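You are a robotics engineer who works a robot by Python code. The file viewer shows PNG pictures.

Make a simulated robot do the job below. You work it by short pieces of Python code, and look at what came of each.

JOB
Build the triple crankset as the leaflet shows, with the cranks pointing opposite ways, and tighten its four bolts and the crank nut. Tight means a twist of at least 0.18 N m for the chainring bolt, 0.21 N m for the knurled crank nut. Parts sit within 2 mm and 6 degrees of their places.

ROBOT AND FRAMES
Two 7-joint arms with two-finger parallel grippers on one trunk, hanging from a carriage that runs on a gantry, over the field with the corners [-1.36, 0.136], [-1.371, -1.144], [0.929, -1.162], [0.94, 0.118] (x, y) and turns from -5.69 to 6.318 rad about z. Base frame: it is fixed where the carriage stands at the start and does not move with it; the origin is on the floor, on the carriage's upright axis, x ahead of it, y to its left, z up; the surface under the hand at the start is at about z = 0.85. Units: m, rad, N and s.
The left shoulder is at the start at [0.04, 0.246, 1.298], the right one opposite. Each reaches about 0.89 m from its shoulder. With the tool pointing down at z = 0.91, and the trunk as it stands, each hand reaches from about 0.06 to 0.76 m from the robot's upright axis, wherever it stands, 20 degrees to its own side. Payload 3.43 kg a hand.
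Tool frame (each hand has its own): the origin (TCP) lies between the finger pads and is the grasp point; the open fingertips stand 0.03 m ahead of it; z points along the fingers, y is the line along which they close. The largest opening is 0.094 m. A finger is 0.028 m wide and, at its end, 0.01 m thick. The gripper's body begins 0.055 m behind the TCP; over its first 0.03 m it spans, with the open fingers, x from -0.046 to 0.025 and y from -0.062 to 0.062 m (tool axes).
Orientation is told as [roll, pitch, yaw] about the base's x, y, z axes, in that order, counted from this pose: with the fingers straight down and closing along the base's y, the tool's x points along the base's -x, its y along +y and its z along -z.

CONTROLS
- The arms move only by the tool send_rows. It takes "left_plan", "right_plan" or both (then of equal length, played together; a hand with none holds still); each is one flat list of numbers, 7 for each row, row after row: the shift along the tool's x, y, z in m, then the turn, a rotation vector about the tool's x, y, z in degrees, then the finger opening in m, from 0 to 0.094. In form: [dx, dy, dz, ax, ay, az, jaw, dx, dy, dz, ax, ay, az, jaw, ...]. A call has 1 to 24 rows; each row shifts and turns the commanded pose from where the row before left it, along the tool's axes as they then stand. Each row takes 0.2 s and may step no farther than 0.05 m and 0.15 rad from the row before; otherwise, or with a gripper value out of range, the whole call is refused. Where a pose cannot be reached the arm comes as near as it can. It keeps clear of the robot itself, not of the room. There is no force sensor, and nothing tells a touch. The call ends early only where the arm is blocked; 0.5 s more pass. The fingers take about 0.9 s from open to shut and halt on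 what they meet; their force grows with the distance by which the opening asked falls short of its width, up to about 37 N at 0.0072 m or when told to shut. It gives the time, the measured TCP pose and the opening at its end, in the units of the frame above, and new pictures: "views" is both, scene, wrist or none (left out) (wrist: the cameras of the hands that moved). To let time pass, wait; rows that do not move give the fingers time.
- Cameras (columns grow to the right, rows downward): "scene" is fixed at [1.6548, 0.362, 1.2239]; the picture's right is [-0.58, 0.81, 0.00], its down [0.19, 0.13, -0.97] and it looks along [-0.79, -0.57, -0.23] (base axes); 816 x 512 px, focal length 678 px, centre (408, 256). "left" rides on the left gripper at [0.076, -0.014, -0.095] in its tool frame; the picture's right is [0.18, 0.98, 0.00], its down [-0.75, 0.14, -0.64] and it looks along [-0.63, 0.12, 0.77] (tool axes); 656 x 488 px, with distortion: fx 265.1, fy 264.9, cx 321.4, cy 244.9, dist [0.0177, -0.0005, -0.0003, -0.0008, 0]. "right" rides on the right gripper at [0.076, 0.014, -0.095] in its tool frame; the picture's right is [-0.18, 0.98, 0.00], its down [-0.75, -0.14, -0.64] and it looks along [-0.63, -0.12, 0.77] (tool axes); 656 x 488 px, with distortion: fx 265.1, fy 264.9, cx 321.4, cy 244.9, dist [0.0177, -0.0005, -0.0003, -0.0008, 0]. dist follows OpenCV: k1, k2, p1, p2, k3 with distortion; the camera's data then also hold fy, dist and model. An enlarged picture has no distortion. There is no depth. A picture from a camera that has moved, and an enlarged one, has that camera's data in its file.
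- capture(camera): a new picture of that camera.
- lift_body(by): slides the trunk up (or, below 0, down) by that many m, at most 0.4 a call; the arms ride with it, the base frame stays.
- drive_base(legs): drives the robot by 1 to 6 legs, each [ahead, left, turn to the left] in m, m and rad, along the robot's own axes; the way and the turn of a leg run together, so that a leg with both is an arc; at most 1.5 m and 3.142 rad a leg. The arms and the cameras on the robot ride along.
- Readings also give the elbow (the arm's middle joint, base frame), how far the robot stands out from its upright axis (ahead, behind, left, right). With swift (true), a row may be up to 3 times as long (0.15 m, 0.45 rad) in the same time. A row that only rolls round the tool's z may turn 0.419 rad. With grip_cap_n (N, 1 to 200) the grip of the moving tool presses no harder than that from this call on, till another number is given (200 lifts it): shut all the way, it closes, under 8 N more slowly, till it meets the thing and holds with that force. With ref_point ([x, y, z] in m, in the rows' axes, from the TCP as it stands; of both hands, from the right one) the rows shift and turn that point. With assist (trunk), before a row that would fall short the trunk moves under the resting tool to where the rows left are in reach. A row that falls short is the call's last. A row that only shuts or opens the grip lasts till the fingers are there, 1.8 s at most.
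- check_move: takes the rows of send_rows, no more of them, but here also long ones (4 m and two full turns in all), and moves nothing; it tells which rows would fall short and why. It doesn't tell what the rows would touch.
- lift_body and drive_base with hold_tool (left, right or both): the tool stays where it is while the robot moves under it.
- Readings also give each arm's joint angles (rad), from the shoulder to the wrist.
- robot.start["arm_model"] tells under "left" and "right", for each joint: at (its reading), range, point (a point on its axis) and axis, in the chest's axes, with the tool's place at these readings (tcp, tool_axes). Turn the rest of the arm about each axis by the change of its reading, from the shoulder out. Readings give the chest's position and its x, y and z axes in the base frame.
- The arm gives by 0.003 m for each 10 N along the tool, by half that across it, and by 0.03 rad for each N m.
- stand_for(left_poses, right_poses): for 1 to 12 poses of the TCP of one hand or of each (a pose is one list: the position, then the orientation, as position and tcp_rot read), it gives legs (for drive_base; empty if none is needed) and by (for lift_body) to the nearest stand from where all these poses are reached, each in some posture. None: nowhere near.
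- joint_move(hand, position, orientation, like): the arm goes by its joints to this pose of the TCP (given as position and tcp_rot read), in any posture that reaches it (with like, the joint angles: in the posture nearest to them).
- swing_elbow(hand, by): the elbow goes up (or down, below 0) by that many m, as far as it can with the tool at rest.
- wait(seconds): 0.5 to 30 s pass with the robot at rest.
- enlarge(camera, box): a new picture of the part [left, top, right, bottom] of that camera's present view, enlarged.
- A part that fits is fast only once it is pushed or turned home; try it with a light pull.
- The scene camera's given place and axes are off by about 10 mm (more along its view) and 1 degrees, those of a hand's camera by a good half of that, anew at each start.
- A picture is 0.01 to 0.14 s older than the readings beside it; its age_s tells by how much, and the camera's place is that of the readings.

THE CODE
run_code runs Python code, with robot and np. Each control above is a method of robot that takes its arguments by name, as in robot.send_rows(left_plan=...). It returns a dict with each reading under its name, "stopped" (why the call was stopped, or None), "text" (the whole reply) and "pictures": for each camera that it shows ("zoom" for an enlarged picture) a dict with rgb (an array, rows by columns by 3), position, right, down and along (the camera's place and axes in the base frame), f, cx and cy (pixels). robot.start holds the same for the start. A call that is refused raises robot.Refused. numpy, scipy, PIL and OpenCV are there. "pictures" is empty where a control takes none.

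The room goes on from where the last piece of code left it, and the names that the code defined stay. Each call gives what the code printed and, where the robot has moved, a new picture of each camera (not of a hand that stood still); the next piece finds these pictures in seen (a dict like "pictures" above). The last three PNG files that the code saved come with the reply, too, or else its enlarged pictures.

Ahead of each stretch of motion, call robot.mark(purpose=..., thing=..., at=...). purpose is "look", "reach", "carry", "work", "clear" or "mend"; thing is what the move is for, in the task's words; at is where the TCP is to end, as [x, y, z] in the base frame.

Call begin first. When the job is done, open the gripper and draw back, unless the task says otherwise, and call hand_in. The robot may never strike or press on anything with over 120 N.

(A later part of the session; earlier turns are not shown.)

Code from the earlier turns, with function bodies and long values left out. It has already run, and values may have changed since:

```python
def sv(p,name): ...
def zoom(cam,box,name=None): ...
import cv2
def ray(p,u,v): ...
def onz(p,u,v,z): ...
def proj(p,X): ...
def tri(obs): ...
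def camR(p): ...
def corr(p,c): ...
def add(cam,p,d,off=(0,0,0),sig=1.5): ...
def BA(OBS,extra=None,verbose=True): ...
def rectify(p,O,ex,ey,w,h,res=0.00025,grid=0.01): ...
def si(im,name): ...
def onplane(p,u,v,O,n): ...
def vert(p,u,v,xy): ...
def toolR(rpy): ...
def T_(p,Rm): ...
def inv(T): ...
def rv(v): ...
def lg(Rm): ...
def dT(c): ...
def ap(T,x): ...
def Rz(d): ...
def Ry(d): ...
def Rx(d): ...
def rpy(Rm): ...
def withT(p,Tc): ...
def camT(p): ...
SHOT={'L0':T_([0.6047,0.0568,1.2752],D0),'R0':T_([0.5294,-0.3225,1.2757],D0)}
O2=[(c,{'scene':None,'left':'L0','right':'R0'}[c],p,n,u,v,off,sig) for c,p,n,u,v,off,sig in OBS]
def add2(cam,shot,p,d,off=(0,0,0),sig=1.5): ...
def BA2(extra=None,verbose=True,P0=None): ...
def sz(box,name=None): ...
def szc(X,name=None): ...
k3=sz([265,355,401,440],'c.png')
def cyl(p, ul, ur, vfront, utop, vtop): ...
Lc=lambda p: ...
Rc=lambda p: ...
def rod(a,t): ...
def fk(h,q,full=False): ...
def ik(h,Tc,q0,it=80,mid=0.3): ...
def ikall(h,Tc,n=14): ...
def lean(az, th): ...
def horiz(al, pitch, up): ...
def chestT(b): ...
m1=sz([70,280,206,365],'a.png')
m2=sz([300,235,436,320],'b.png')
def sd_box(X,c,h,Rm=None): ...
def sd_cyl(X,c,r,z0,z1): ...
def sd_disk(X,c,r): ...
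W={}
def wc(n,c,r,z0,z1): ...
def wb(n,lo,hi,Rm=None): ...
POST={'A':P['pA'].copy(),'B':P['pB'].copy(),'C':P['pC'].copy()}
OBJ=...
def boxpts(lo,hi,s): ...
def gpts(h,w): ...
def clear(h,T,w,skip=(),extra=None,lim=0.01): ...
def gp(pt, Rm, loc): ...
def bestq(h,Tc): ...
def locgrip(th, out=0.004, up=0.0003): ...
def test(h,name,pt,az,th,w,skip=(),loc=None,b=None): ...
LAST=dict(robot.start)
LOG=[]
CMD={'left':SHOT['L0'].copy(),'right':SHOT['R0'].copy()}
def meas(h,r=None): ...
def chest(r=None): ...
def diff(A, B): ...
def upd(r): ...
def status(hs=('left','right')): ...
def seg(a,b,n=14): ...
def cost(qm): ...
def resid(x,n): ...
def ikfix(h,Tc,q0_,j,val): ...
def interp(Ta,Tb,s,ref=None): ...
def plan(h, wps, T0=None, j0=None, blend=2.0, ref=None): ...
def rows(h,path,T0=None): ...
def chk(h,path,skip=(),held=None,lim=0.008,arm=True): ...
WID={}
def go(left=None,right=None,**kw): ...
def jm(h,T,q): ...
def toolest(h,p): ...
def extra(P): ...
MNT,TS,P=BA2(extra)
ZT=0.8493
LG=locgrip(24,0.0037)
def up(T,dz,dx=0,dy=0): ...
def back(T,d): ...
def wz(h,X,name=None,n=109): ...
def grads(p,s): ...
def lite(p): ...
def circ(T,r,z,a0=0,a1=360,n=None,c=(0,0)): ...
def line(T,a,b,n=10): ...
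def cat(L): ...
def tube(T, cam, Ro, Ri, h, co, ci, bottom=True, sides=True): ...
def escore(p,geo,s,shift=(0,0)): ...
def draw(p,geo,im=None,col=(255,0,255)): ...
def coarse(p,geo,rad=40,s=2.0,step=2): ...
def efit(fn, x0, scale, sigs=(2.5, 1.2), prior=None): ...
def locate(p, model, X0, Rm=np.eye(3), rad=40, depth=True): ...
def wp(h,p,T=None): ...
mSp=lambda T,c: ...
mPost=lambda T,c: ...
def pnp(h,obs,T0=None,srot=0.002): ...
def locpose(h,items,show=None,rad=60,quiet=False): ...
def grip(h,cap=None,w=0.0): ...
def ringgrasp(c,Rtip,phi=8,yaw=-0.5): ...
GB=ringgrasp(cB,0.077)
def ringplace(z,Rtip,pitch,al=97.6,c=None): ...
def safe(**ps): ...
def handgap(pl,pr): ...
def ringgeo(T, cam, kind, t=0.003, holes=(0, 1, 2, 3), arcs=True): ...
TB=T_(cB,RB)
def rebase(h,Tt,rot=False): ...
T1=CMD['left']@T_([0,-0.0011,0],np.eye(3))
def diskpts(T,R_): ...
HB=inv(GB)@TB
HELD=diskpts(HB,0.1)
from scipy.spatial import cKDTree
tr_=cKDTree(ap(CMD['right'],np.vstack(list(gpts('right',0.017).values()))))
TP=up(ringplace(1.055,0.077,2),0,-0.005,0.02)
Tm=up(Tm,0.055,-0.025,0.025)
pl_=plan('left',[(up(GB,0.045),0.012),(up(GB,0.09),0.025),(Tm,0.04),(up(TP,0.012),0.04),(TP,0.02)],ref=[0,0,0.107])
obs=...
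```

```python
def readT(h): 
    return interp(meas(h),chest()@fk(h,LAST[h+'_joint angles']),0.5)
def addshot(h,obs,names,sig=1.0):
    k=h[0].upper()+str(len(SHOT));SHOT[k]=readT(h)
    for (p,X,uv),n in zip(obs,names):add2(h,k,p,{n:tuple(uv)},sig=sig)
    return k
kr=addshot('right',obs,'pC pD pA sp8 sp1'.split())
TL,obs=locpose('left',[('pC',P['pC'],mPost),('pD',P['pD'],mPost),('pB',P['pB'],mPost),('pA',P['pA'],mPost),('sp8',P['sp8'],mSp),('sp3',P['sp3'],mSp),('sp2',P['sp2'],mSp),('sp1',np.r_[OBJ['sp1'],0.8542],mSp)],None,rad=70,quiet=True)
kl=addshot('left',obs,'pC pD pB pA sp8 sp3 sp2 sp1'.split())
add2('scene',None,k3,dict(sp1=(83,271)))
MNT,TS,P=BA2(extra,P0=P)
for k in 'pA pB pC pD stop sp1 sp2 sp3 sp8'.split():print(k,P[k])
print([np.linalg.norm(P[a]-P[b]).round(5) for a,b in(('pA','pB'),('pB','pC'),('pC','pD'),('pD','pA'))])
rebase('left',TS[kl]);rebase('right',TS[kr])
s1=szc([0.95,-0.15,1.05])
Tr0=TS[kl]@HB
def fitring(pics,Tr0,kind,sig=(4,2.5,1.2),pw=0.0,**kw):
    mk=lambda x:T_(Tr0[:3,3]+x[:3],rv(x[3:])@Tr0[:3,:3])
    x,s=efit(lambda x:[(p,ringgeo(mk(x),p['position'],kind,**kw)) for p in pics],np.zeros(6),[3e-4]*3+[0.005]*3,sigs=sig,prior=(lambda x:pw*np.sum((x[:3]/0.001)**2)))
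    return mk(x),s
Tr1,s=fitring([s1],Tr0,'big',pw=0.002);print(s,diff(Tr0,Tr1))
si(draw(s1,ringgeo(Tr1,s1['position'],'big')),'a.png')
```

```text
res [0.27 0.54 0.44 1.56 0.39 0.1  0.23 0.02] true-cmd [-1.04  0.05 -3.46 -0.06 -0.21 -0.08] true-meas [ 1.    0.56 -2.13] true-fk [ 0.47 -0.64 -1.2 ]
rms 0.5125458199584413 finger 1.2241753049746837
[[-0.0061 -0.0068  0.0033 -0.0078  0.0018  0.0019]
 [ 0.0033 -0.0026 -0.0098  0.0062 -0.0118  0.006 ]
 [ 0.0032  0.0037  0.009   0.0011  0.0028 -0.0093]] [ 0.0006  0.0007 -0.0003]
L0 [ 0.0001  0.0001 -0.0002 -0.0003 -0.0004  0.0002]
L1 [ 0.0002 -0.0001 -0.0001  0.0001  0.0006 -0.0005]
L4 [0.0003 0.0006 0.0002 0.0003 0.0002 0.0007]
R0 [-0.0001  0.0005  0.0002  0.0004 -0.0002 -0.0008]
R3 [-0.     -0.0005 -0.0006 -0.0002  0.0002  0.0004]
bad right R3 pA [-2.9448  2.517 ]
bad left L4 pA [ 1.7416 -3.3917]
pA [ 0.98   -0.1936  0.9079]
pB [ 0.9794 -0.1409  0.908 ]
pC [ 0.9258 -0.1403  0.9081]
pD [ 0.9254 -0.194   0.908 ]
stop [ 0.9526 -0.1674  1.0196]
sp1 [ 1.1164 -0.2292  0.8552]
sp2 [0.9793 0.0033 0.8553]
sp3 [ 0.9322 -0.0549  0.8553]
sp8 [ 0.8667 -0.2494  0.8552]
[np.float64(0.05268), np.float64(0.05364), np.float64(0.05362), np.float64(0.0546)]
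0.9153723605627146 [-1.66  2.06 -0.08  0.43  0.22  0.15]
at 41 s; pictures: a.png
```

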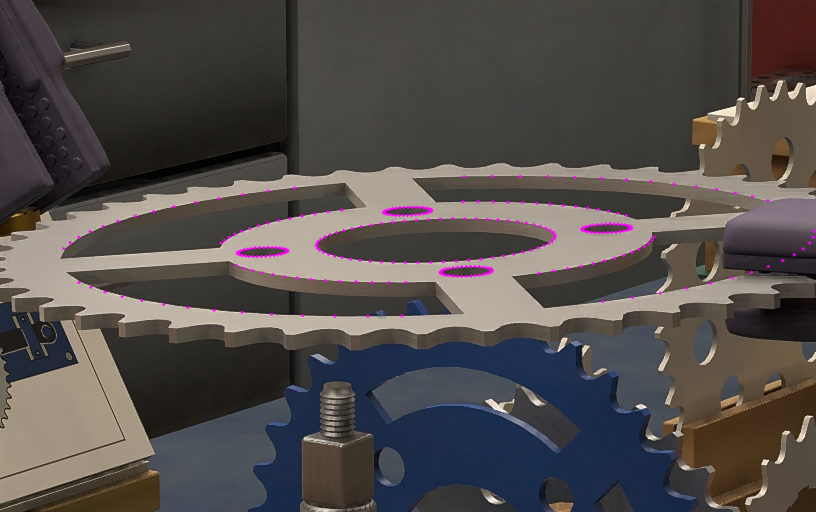

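```python
O2[:]=[o for o in O2 if not(o[1]=='L4' and o[3]=='pA')]
def extra(P):
    r=[]
    for g in('a1 a2 a3 a4 b1 b2 b3 b4','pA pB pC pD','h_pp h_mm h_mp','sp1 sp2 sp3 sp4 sp5 sp7 sp8','t1 t2'):
        z=np.array([P[k][2] for k in g.split()]);r+=list((z-z.mean())/1.0e-4)
    L=[np.linalg.norm(P[a]-P[b]) for a,b in(('pA','pB'),('pB','pC'),('pC','pD'),('pD','pA'))]
    r+=list((np.array(L)-np.mean(L))/3e-5)+[(np.linalg.norm(P['pA']-P['pC'])-np.linalg.norm(P['pB']-P['pD']))/3e-5]
    r+=list((P['stop'][:2]-np.mean([P['p'+k][:2] for k in 'ABCD'],0))/2e-4)
    return r
MNT,TS,P=BA2(extra,P0=P)
for k in 'pA pB pC pD stop sp1 sp2 sp3 sp4 sp5 sp8 cupA'.split():print(k,P[k])
print([np.linalg.norm(P[a]-P[b]).round(5) for a,b in(('pA','pB'),('pB','pC'),('pC','pD'),('pD','pA'))])
s1=withT(s1,MNT['scene']);Tr0=TS[kl]@HB
Tr1,s=fitring([s1],Tr0,'big',pw=0.002);print(s,diff(Tr0,Tr1))
si(np.zeros((8,8,3),np.uint8),'a.png')
```

```text
rms 0.26210464564128183 finger 1.0548256480797704
[[-0.0058 -0.0068  0.0035 -0.0075  0.0013  0.0026]
 [ 0.0033 -0.0027 -0.0097  0.0058 -0.012   0.0054]
 [ 0.0034  0.0035  0.0091  0.0007  0.0019 -0.0101]] [ 0.0006  0.0006 -0.0002]
L0 [ 0.0001 -0.     -0.0002 -0.0002 -0.0003  0.0004]
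L1 [ 0.0002 -0.0001 -0.0002  0.0001  0.0006 -0.0006]
L4 [0.0001 0.0005 0.0002 0.0004 0.0001 0.0006]
R0 [-0.0002  0.0005  0.     -0.0001 -0.0003 -0.0007]
R3 [ 0.0001 -0.0002 -0.0002  0.0004  0.0003  0.0002]
pA [ 0.9792 -0.1946  0.9082]
pB [ 0.9796 -0.141   0.9082]
pC [ 0.926  -0.1406  0.9082]
pD [ 0.9256 -0.1942  0.9082]
stop [ 0.9526 -0.1676  1.0198]
sp1 [ 1.1163 -0.2292  0.8554]
sp2 [0.9794 0.0032 0.8554]
sp3 [ 0.9324 -0.055   0.8554]
sp4 [ 0.7758 -0.11    0.8554]
sp5 [ 0.7705 -0.0578  0.8554]
sp8 [ 0.867  -0.2496  0.8555]
cupA [ 1.0378 -0.2295  0.8701]
[np.float64(0.05361), np.float64(0.05361), np.float64(0.05361), np.float64(0.05361)]
0.9146950498057647 [-2.12  1.7  -0.15  0.39  0.2   0.16]
at 41 s; pictures: a.png
```

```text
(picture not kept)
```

```python
ZT=0.8503
SP=np.r_[np.mean([P['p'+k][:2] for k in 'ABCD'],0),0];ZP=P['pA'][2]
d_=(P['pB']-P['pA'])+(P['pC']-P['pD']);JY=np.degrees(np.arctan2(d_[1],d_[0]))-90;print(SP,ZP,JY)
for k in 'ABCD':POST[k]=P['p'+k].copy();wc('post'+k,POST[k],0.005,0.04,0.0579)
wc('spider',SP,0.048,0.03,0.040);wc('hub',SP,0.018,0,0.0593);wc('spindle',SP,0.0085,0,0.158);wc('thread',SP,0.004,0,0.170)
for k in('sp1','sp2','sp3','sp4','sp5','sp8','cupA','cupB','sleeve'):OBJ[k]=tuple(P[k][:2])
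rebase('left',TS[kl],rot=True);rebase('right',TS[kr])
HB=inv(TS[kl])@Tr1;HELD=diskpts(HB,0.1)
def ringT(z,pitch,dx=0,dy=0,dyaw=0):
    return T_([SP[0]+dx,SP[1]+dy,z],Rz(JY+dyaw)@Rx(pitch)@np.diag([-1.,1,-1]))
Tpre=ringT(ZP+0.0069,3)@inv(HB)
pl_=plan('left',[(up(Tpre,0.128),0.02),(up(Tpre,0.03),0.025),(Tpre,0.01)])
chk('left',pl_,held=HELD,arm=False,lim=0.02)
tr_=cKDTree(ap(CMD['right'],np.vstack(list(gpts('right',0.017).values()))));print(min(tr_.query(ap(T,HELD))[0].min() for T,_ in pl_))
if safe(left=pl_):
    r=go(left=pl_)
    s1=szc([SP[0],SP[1],ZP],'a.png');w1=wz('right',[SP[0],SP[1],ZP],'b.png')
```

```text
[ 0.9526 -0.1676  0.    ] 0.9081764590213521 -0.47168933402043933
left 11 rows; near: [(5.3, 10, 'held', 'postA'), (5.3, 10, 'held', 'postD'), (8.1, 10, 'held', 'postB'), (8.1, 10, 'held', 'postC'), (9.0, 10, 'held', 'hub'), (17.0, 10, 'body', 'b2'), (17.5, 3, 'held', 'spindle')]
0.019403057867478066
left pos [ 0.9399 -0.0645  0.9203] meas-cmd [-1.09 -1.18  0.31  0.1   0.17  0.15] w 0.0027 q [ 0.67  0.74 -1.42  1.31 -0.08  0.87  2.26] elb [0.6815, 0.2929, 1.1525]
t 43.8 chest [0.4706, -0.1591, 1.3602] [0.4675, -0.159, 0.002]
at 44 s; pictures: scene, left, a.png, b.png
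```

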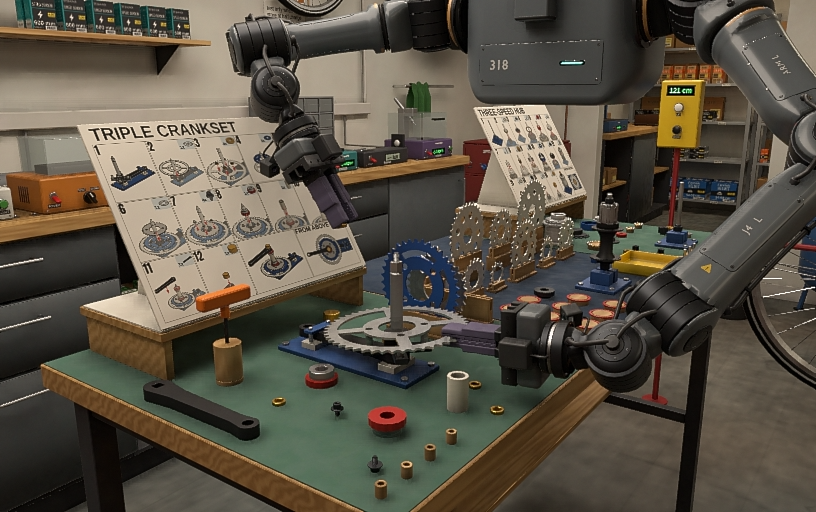

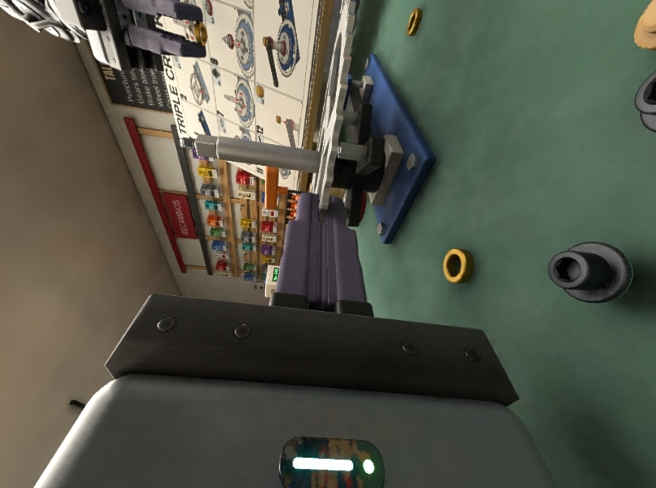

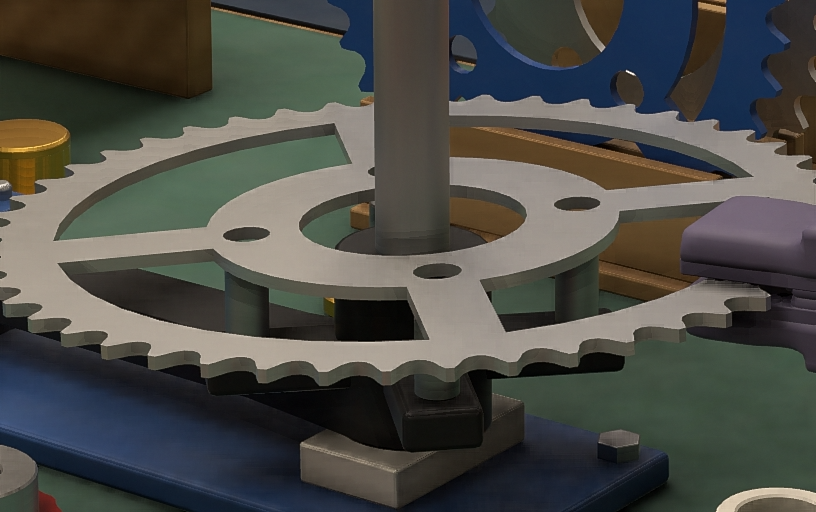

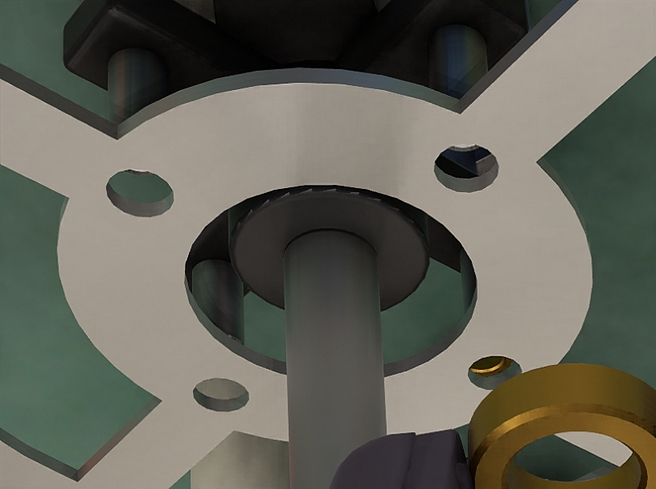

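```python
TRv=TS[kr]
def ringerr(Tr,kind):
    T0=ringT(0,0);E=inv(T0)@Tr
    hs=np.array([ap(Tr,[0.038*np.cos(a),0.038*np.sin(a),0.0015]) for a in np.radians([45,135,225,315])])
    out={}
    for k in 'ABCD':
        i=np.argmin(np.linalg.norm(hs[:,:2]-POST[k][:2],axis=1));out[k]=((hs[i]-POST[k])*1000).round(2).tolist()
    print('hole underside - post top (mm)',out,'rot',np.degrees(lg(Tr[:3,:3]@T0[:3,:3].T)).round(2))
def seering(kind,Tr0,name='a.png',z=None):
    z=Tr0[2,3];s1=szc([SP[0],SP[1],z]);w1=wp('right',wz('right',[SP[0],SP[1],z]),TRv)
    Tr,s=fitring([s1,w1],Tr0,kind);print('score',round(s,2),'vs expected',diff(Tr0,Tr));ringerr(Tr,kind)
    ims=[]
    for p in(s1,w1):
        im=draw(p,ringgeo(Tr,p['position'],kind));im=draw(p,cat([circ(T_(SP+[0,0,ZT],np.eye(3)),0.018,0.0590,n=40)]+[circ(T_(POST[k],np.eye(3)),0.005,0,n=12) for k in 'ABCD']),im,(0,255,255));ims.append(im[:488])
    si(np.hstack(ims),name);return Tr
Tr=seering('big',CMD['left']@HB)
```

```text
score 1.39 vs expected [ 0.08  0.17  0.86  0.04 -0.07  0.09]
hole underside - post top (mm) {'A': [0.19, 0.27, 4.87], 'B': [0.11, 0.32, 7.7], 'C': [-0.02, 0.24, 7.59], 'D': [0.07, 0.19, 4.82]} rot [ 3.04 -0.1   0.09]
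at 44 s; pictures: a.png
```

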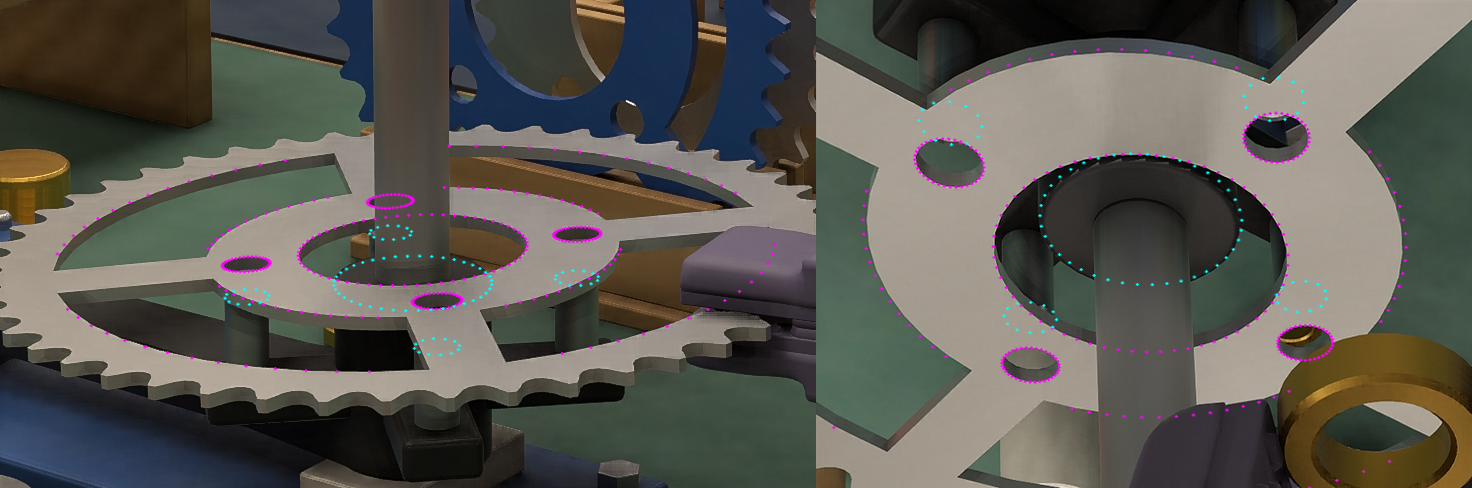

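```python
rebase('left',Tr@inv(HB),rot=True)
Tdn=ringT(ZT+0.0478,3.2)@inv(HB)
pl_=plan('left',[(Tdn,0.003)],blend=1)
chk('left',pl_,arm=False,lim=0.015)
r=go(left=pl_)
Tr=seering('big',CMD['left']@HB)
```

```text
left 7 rows; near: [(6.5, 6, 'body', 'table'), (14.2, 6, 'body', 'sp2')]
left pos [ 0.9399 -0.0644  0.9032] meas-cmd [-1.09 -1.07 -0.18 -0.1   0.17  0.15] w 0.0027 q [ 0.66  0.7  -1.42  1.24 -0.08  0.91  2.24] elb [0.6847, 0.2804, 1.1414]
t 45.7 chest [0.4706, -0.1591, 1.3602] [0.4675, -0.159, 0.002]
score 1.18 vs expected [ 0.36  0.15  0.08 -0.16 -0.01  0.06]
hole underside - post top (mm) {'A': [0.45, 0.23, -12.92], 'B': [0.4, 0.28, -10.09], 'C': [0.27, 0.23, -10.14], 'D': [0.33, 0.18, -12.91]} rot [ 3.04 -0.03  0.06]
at 46 s; pictures: scene, left, a.png
```

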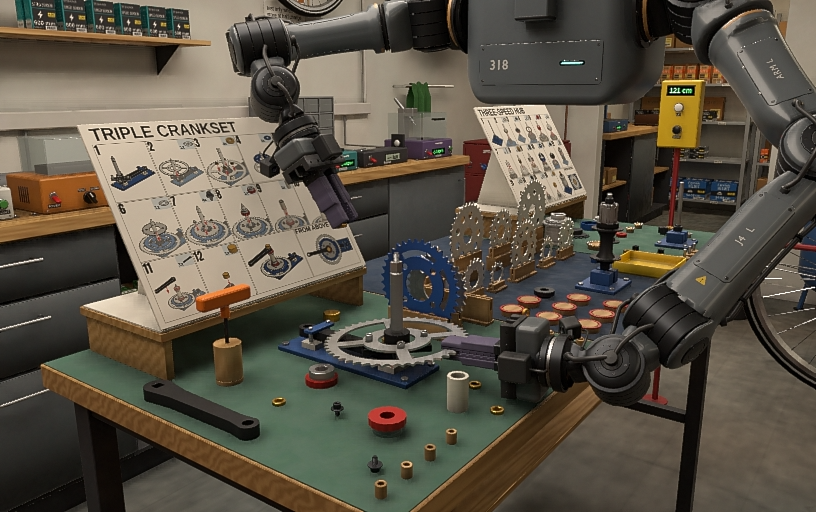

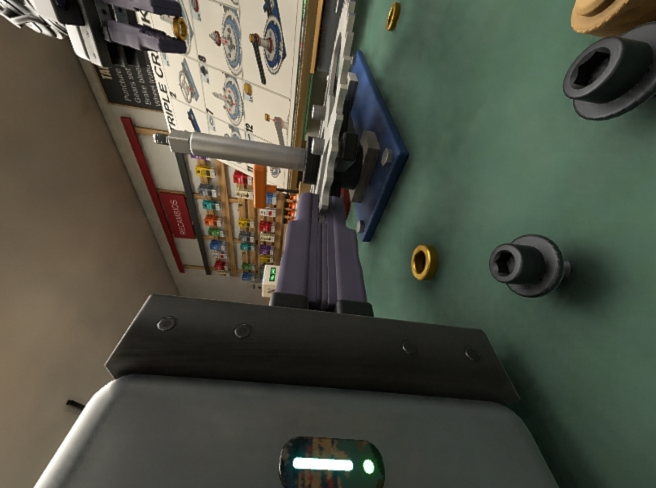

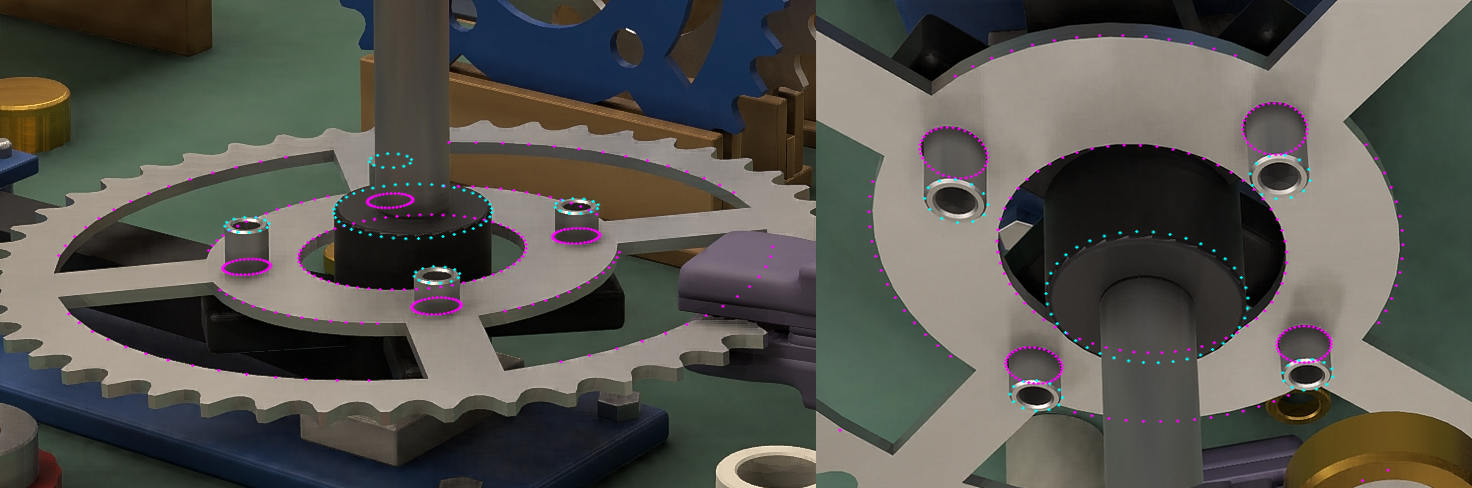

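```python
robot.mark(purpose='clear',thing='big chainring',at=[float(a) for a in back(CMD['left'],0.035)[:3,3]])
T0=CMD['left'].copy()
pl_=[(T0,w) for w in(0.008,0.014,0.020,0.026,0.030,0.030)]+plan('left',[(up(back(T0,0.034),0.002),0.012)],j0=0.030,blend=1.5)
r=go(left=pl_);WID['left']=0
Tr=seering('big',ringT(ZT+0.0414,0))
```

```text
left pos [ 0.9363 -0.0321  0.9072] meas-cmd [-0.33 -2.45  0.18  0.19  0.21 -0.19] w 0.0301 q [ 0.67  0.77 -1.46  1.26 -0.05  0.96  2.27] elb [0.6744, 0.3008, 1.1547]
t 48.9 chest [0.4706, -0.159, 1.3601] [0.4675, -0.159, 0.002]
score 1.09 vs expected [-0.22  0.3   0.3   0.1  -0.08 -0.07]
hole underside - post top (mm) {'A': [-0.18, 0.21, -17.68], 'B': [-0.12, 0.34, -17.61], 'C': [-0.24, 0.4, -17.73], 'D': [-0.31, 0.28, -17.75]} rot [ 0.1  -0.08 -0.07]
at 49 s; pictures: scene, left, a.png
```

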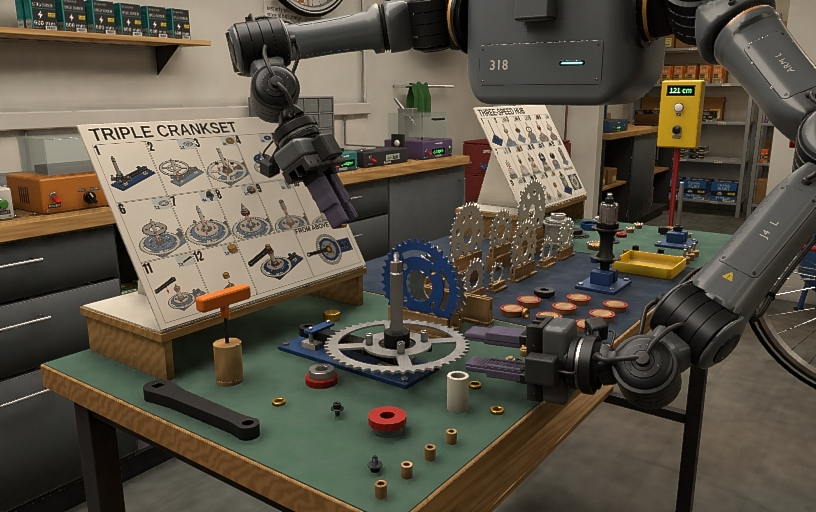

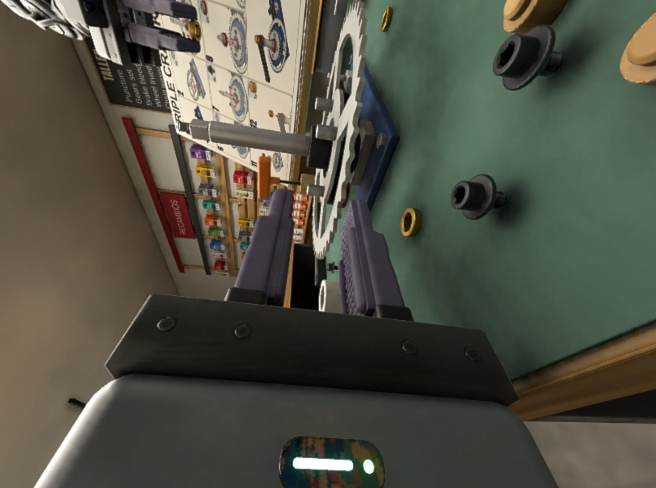

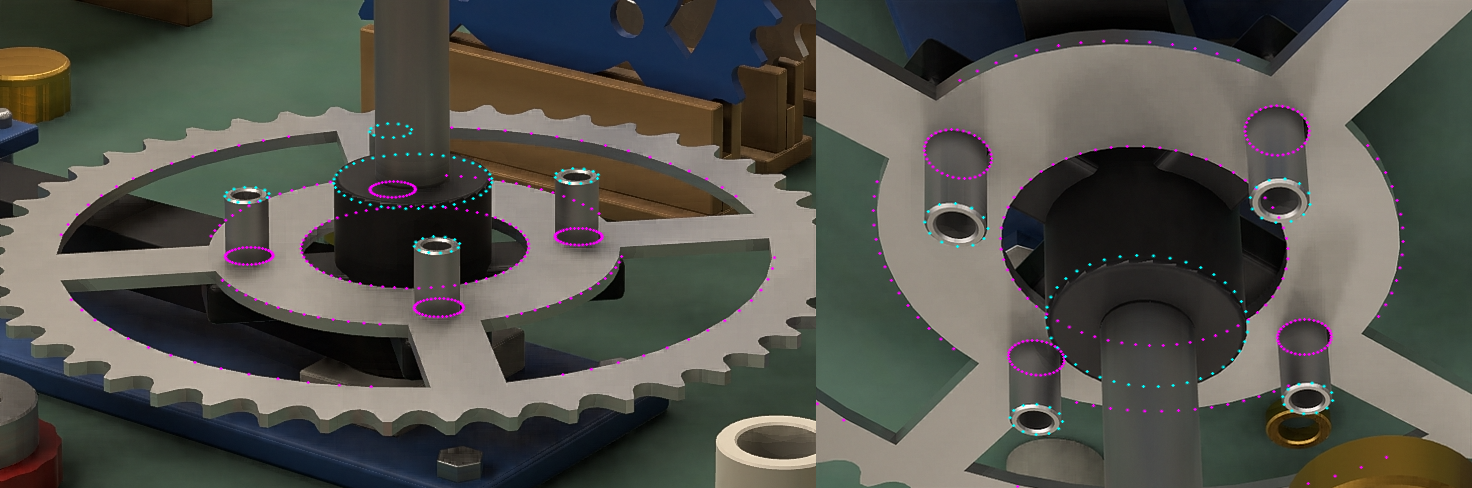

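```python
W['bigon']=lambda X:sd_cyl(X,SP,0.1,0.040,0.0432)
SPC=[0.00845,0.00537,0.005,0.0005,0.0005]
mSpF=lambda T,c:tube(T,c,*SPC,bottom=True)
RL=lean(180,24).T@np.eye(3)   # world axes seen from a tool that leans 24 degrees
def held(h,model=mSpF,top=0.005,loc=None,Rp=None,name=None):
    loc=LG if loc is None else loc;Rp=RL if Rp is None else Rp
    X0=loc+Rp[:,2]*top;p=withT(wz(h,ap(CMD[h],X0)),MNT[h])
    uv,X,s=locate(p,model,X0,Rp,rad=30);d=X-p['position'];d/=np.linalg.norm(d);Rc_=camR(p)
    mk=lambda x:T_(X+Rc_[:,0]*x[0]+Rc_[:,1]*x[1]+d*x[2],Rp@rv([x[3],x[4],0]))
    x,s=efit(lambda x:[(p,model(mk(x),p['position']))],np.zeros(5),[1e-4,1e-4,8e-4,0.015,0.015],sigs=(2,1.2));H=mk(x)
    print('held: off',(Rp.T@(H[:3,3]-X0)*1000).round(2),'tilt',np.degrees(x[3:]).round(1),'score',round(s,2),'y',round(H[1,3]*1000,2))
    if name:si(draw(p,model(H,p['position'])),name)
    return H
def placeT(H,pt,az):
    # tool pose that sets the held frame H upright at pt, camera side towards az
    return T_(pt,Rz(az-180))@inv(H)
HS={'right':held('right',name='a.png')}
Tp=placeT(HS['right'],POST['D']+[0,0,0.005+0.009],-127)
pr_=plan('right',[(up(back(Tp,0.03),0.02),0.03),(up(Tp,0.012),0.02),(Tp,0.01)])
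GL=gp([*OBJ['sp3'],ZT],lean(100,24),LG)
Th=back(GL,0.024)
pl_=plan('left',[(up(CMD['left'],0.035),0.02),(up(back(GL,0.07),0.01),0.04,0.030),(Th,0.02)],ref=[0,0,0.03])
chk('right',pr_,arm=False,lim=0.012);chk('left',pl_,arm=False,lim=0.012);print(handgap(pl_,pr_),safe(left=pl_,right=pr_))
```

```text
held: off [ 0.07 -0.13 -0.13] tilt [-0.4 -0.8] score 0.77 y -0.13
right 11 rows; near: [(7.3, 9, 'fing', 'spindle'), (10.3, 10, 'fing', 'postD'), (11.8, 9, 'fing', 'thread')]
left 20 rows; near: [(5.3, 18, 'fing', 'bigon')]
0.1108977256970346 True
at 49 s; pictures: scene, a.png
```

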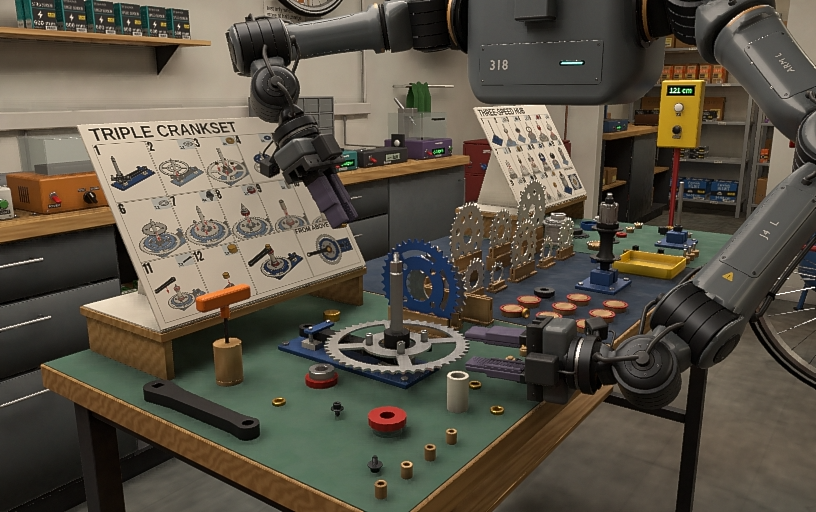

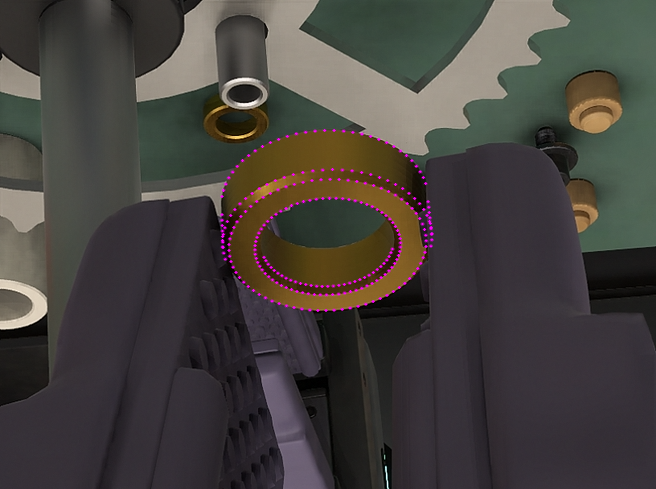

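```python
Th=up(back(GL,0.024),0,-0.001,0.004)
pl_=plan('left',[(up(CMD['left'],0.035),0.02),(up(back(GL,0.07),0.01,0,0.004),0.04,0.030),(Th,0.02)],ref=[0,0,0.03])
robot.mark(purpose='carry',thing='spacer',at=[float(a) for a in Tp[:3,3]])
r=go(left=pl_,right=pr_)
TR,obs=locpose('right',[('pD',P['pD'],mPost),('pA',P['pA'],mPost),('pC',P['pC'],mPost),('sp8',P['sp8'],mSp)],'a.png',rad=50)
s1=szc(POST['D'],'b.png')
```

```text
left pos [ 0.9293 -0.0413  0.9065] meas-cmd [ 0.14 -2.99  0.87 -0.04  0.21 -0.19] w 0.0301 q [ 1.47  0.64 -2.15  1.72 -0.55 -0.02  1.19] elb [0.7926, 0.2672, 1.3189]
right pos [ 0.9307 -0.1952  0.9567] meas-cmd [ 6.73  1.23  5.96 -0.07 -0.53  0.24] w 0.0164 q [ 1.13  0.55 -1.54  1.81 -1.01 -0.49  1.68] elb [0.7913, -0.557, 1.2356]
t 53.9 chest [0.4729, -0.1618, 1.365] [0.4675, -0.159, 0.002]
  pD [-5.5 -3.1 10.3] 0.23
  pA [-0.5  3.3 -7.6] 0.22
  pC [ 1.5 -0.7 -5.8] 0.18
  sp8 [ 0.9 -2.7 -2.6] -0.0
res [4.9  3.06 2.35 2.37] true-cmd [-2.89 -3.05  3.62  1.63 -1.63 -0.79] true-meas [-9.62 -4.28 -2.34] true-fk [-8.67 -1.37 -1.77]
at 54 s; pictures: scene, right, left, a.png, b.png
```

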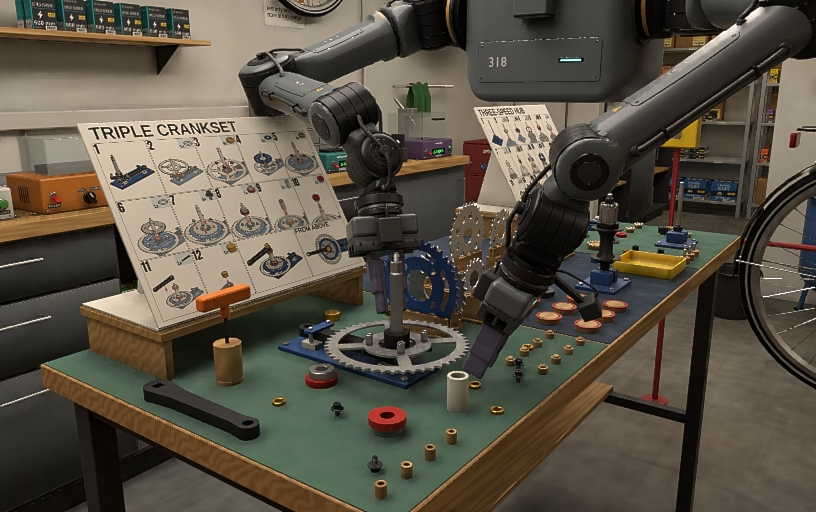

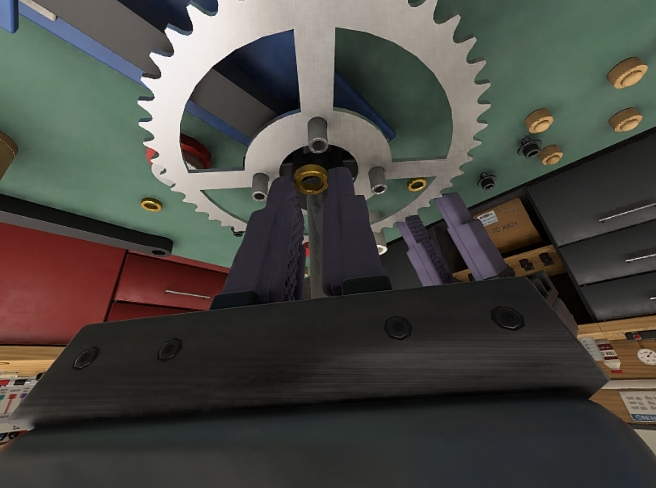

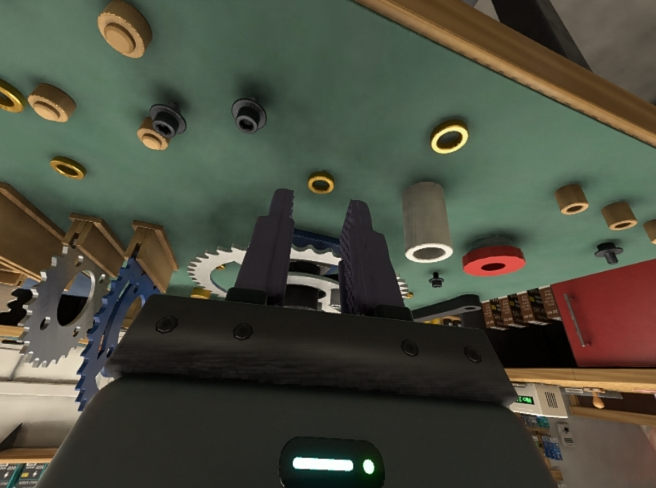

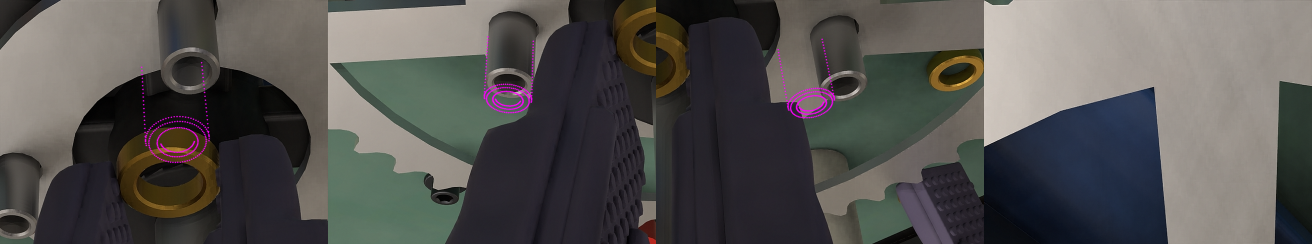

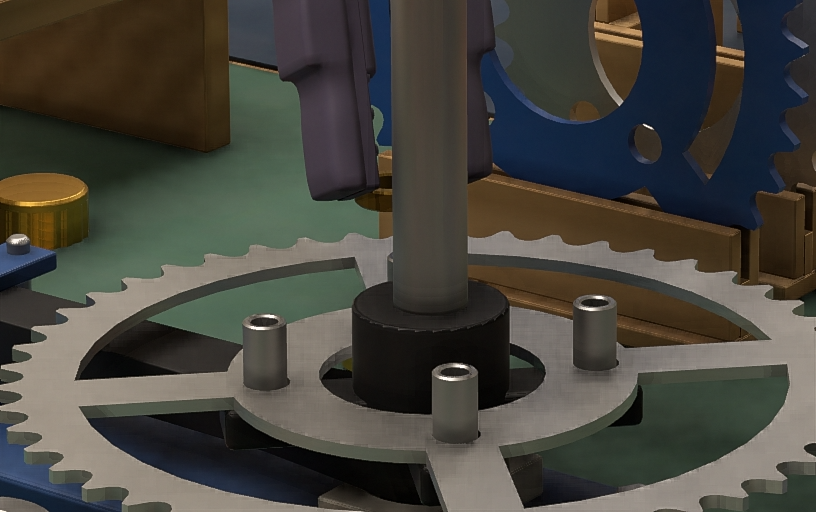

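```python
e1=sz([220,45,356,130],'a.png')
e2=sz([70,105,380,335],'b.png')
print(r['text'])
```

```text
time: 53.9
left_position: [0.9293, -0.0413, 0.9065]
left_tcp_rot: [-0.004, -0.419, -1.398]
left_width: 0.0301
left_joint angles: [1.47, 0.639, -2.154, 1.724, -0.553, -0.016, 1.189]
left_elbow: [0.7926, 0.2672, 1.3189]
right_position: [0.9307, -0.1952, 0.9567]
right_tcp_rot: [-0.002, -0.409, 0.93]
right_width: 0.0164
right_joint angles: [1.134, 0.552, -1.545, 1.81, -1.011, -0.492, 1.677]
right_elbow: [0.7913, -0.557, 1.2356]
left joints allow a turn about the tool's z of: [4.363, -2.094]
right joints allow a turn about the tool's z of: [1.396, -5.061]
trunk travel left (down, up): [-0.673, 0.108]
robot x, y, heading: [0.4675, -0.159, 0.002]
stands out: [0.507, 0.094, 0.508, 0.463]
chest position: [0.4729, -0.1618, 1.365]
chest axes: [[1.0, 0.0024, 0.003], [-0.0024, 1.0, -0.0018], [-0.0031, 0.0018, 1.0]]
at 54 s; pictures: a.png, b.png
```

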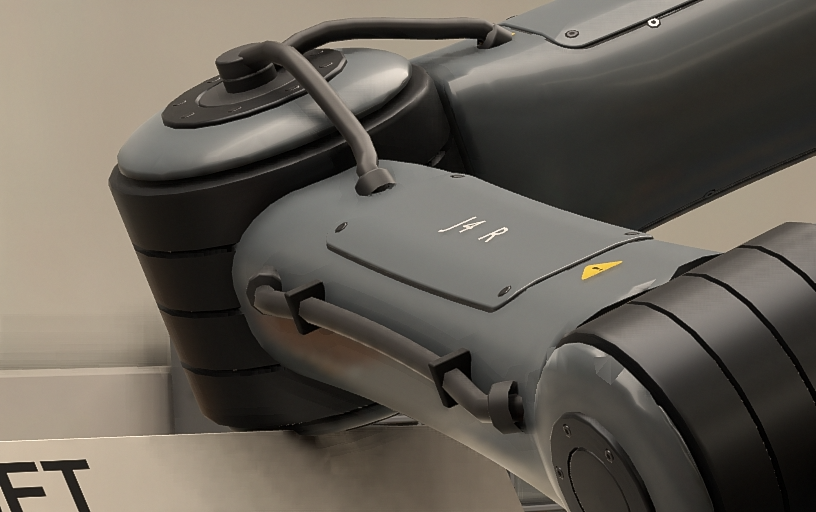

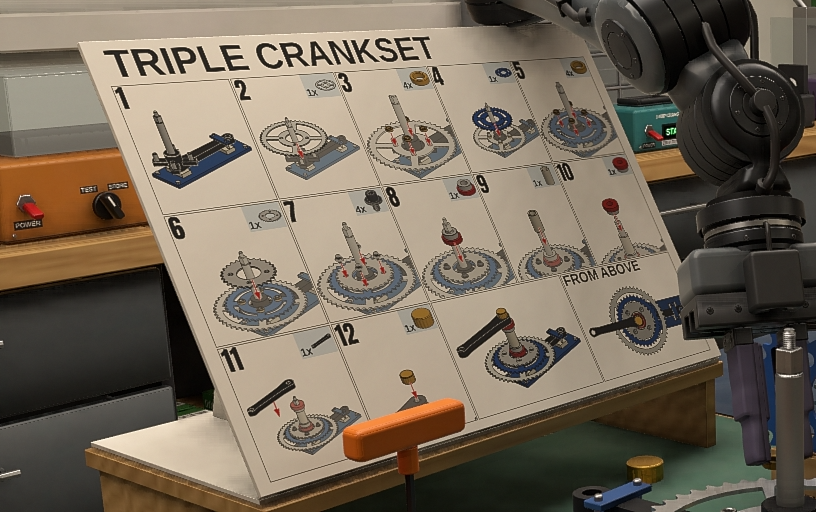

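```python
robot.mark(purpose='mend',thing='right elbow off the leaflet',at=[float(a) for a in CMD['right'][:3,3]])
r=upd(robot.swing_elbow(hand='right',by=0.10));print(r['text']);status()
e3=sz([220,45,356,130],'a.png')
n1=sz([70,280,206,365]);n2=sz([300,235,436,320])
def shift(a,b,box):
    l,t,r_,b_=box;A_=cv2.cvtColor(a['rgb'][t:b_,l:r_],cv2.COLOR_RGB2GRAY).astype(np.float32);B_=cv2.cvtColor(b['rgb'][t:b_,l:r_],cv2.COLOR_RGB2GRAY).astype(np.float32)
    return np.round(cv2.phaseCorrelate(A_,B_,cv2.createHanningWindow(A_.shape[::-1],cv2.CV_32F))[0],2)
print('leaflet shift px',shift(m1,n1,(480,0,740,310)),shift(m2,n2,(0,0,300,280)))
```

```text
time: 55.2
left_position: [0.9264, -0.0373, 0.9061]
left_tcp_rot: [-0.007, -0.417, -1.396]
left_width: 0.0301
left_joint angles: [1.47, 0.639, -2.154, 1.724, -0.555, -0.016, 1.189]
left_elbow: [0.7926, 0.2672, 1.3189]
right_position: [0.9223, -0.1939, 0.9516]
right_tcp_rot: [0.008, -0.4, 0.925]
right_width: 0.0164
right_joint angles: [1.522, 0.454, -2.068, 1.848, -0.693, -0.325, 1.908]
right_elbow: [0.8284, -0.5308, 1.3353]
trunk travel left (down, up): [-0.678, 0.103]
robot x, y, heading: [0.4675, -0.159, 0.002]
stands out: [0.503, 0.094, 0.51, 0.445]
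chest position: [0.4714, -0.1592, 1.3647]
chest axes: [[1.0, 0.0023, -0.0002], [-0.0023, 1.0, 0.0], [0.0002, 0.0, 1.0]]
left pos [ 0.9264 -0.0373  0.9061] meas-cmd [-2.76  1.01  0.47  0.04  0.38 -0.15] w 0.0301 q [ 1.47  0.64 -2.15  1.72 -0.56 -0.02  1.19] elb [0.7926, 0.2672, 1.3189]
right pos [ 0.9223 -0.1939  0.9516] meas-cmd [-1.67  2.53  0.86 -0.16  0.2   0.18] w 0.0164 q [ 1.52  0.45 -2.07  1.85 -0.69 -0.32  1.91] elb [0.8284, -0.5308, 1.3353]
t 55.2 chest [0.4714, -0.1592, 1.3647] [0.4675, -0.159, 0.002]
leaflet shift px [-11.08  -3.83] [-2.19 -0.83]
at 55 s; pictures: scene, right, left, a.png
```

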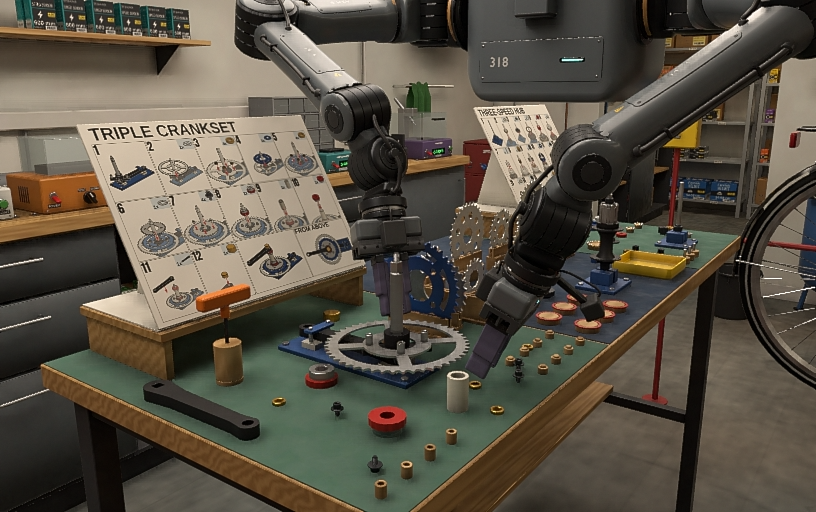

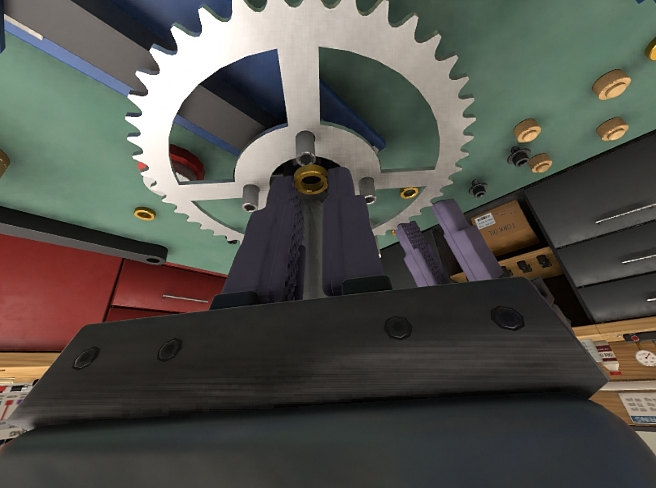

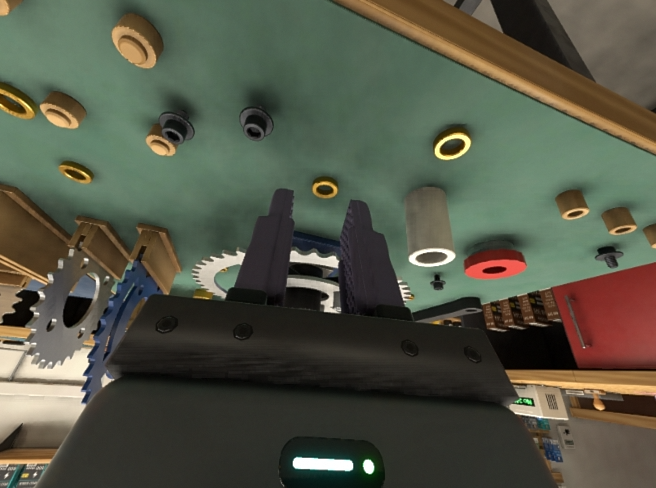

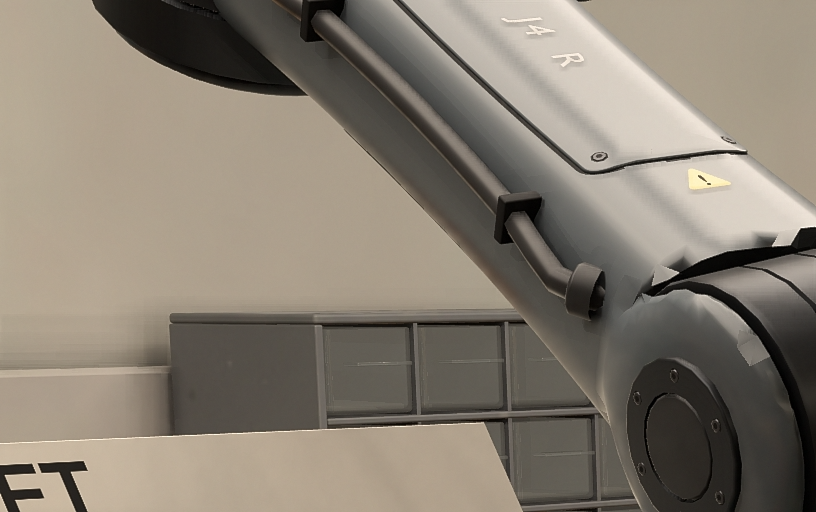

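```python
def simarm(h,path,q=None,T0=None,C=None,mid=0.0):
    q=np.array(LAST[h+'_joint angles'] if q is None else q);C=chest() if C is None else C;Tprev=CMD[h] if T0 is None else T0;out=[]
    for T,_ in path:
        for s in(0.5,1):q,e,m=ik(h,inv(C)@interp(Tprev,T,s),q,it=25,mid=mid)
        Tprev=T;out.append((q.copy(),e,m,ap(C,fk(h,q,True)[1])))
    return out
def armgap(pts):
    X=np.vstack([pts[a]+(pts[b]-pts[a])*np.linspace(0,1,12)[:,None] for a,b in((1,3),(3,4),(4,5))])
    d={n:W[n](X).min()-0.06 for n in('leaflet','cogs','hub2','keyhandle','thread','table')};n=min(d,key=d.get);return d[n],n
for h,p_ in(('right',pr_),('left',pl_)):
    r0,c0=LOG[-3]
    for mid in(0,0.02,0.1):
        o=simarm(h,p_,r0[h+'_joint angles'],c0[h],chest(r0),mid);print(h,mid,o[-1][0].round(2),o[-1][3][3],armgap(o[-1][3]))
    print('actual',LOG[-2][0][h+'_joint angles'],LOG[-2][0][h+'_elbow'])
CMD['right']=readT('right')
TR,obs=locpose('right',[('pD',P['pD'],mPost),('pA',P['pA'],mPost),('pC',P['pC'],mPost),('sp1',P['sp1'],mSp),('sp3',P['sp3'],mSp)],'a.png',rad=40)
```

```text
right 0 [ 1.14  0.56 -1.55  1.82 -1.01 -0.49  1.69] [ 0.7875 -0.5576  1.2328] (np.float64(-0.017999715161833803), 'leaflet')
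right 0.02 [ 1.2   0.56 -1.63  1.83 -0.97 -0.46  1.72] [ 0.7944 -0.5567  1.248 ] (np.float64(-0.004163390842969399), 'leaflet')
right 0.1 [ 1.23  0.55 -1.67  1.83 -0.95 -0.45  1.74] [ 0.7975 -0.5559  1.255 ] (np.float64(0.0023200779770167837), 'leaflet')
actual [1.134, 0.552, -1.545, 1.81, -1.011, -0.492, 1.677] [0.7913, -0.557, 1.2356]
left 0 [ 1.48  0.64 -2.15  1.73 -0.56 -0.02  1.2 ] [0.795  0.2684 1.318 ] (np.float64(0.15293323518811758), 'thread')
left 0.02 [ 1.28  0.71 -1.85  1.71 -0.75 -0.09  1.07] [0.7722 0.2857 1.2725] (np.float64(0.15293717005152843), 'thread')
left 0.1 [ 1.13  0.73 -1.63  1.69 -0.88 -0.15  0.99] [0.7562 0.29   1.2415] (np.float64(0.15294034707252843), 'thread')
actual [1.47, 0.639, -2.154, 1.724, -0.553, -0.016, 1.189] [0.7926, 0.2672, 1.3189]
  pD [ 1.   1.8 -3.1] 0.44
  pA [ 1.7  1.5 -2.6] 0.54
  pC [ 5.5 10.8 -9.5] 0.43
  sp1 [-0.6  0.2 -0.9] 0.81
  sp3 [-0.   0.4 -0.7] 0.8
res [0.05 0.09 0.28 0.05 0.19] true-cmd [ 0.51 -0.43  1.03 -0.08  0.06  0.1 ] true-meas [ 0.92 -0.53  0.86] true-fk [ 0.1  -0.33  1.21]
at 55 s; pictures: a.png
```

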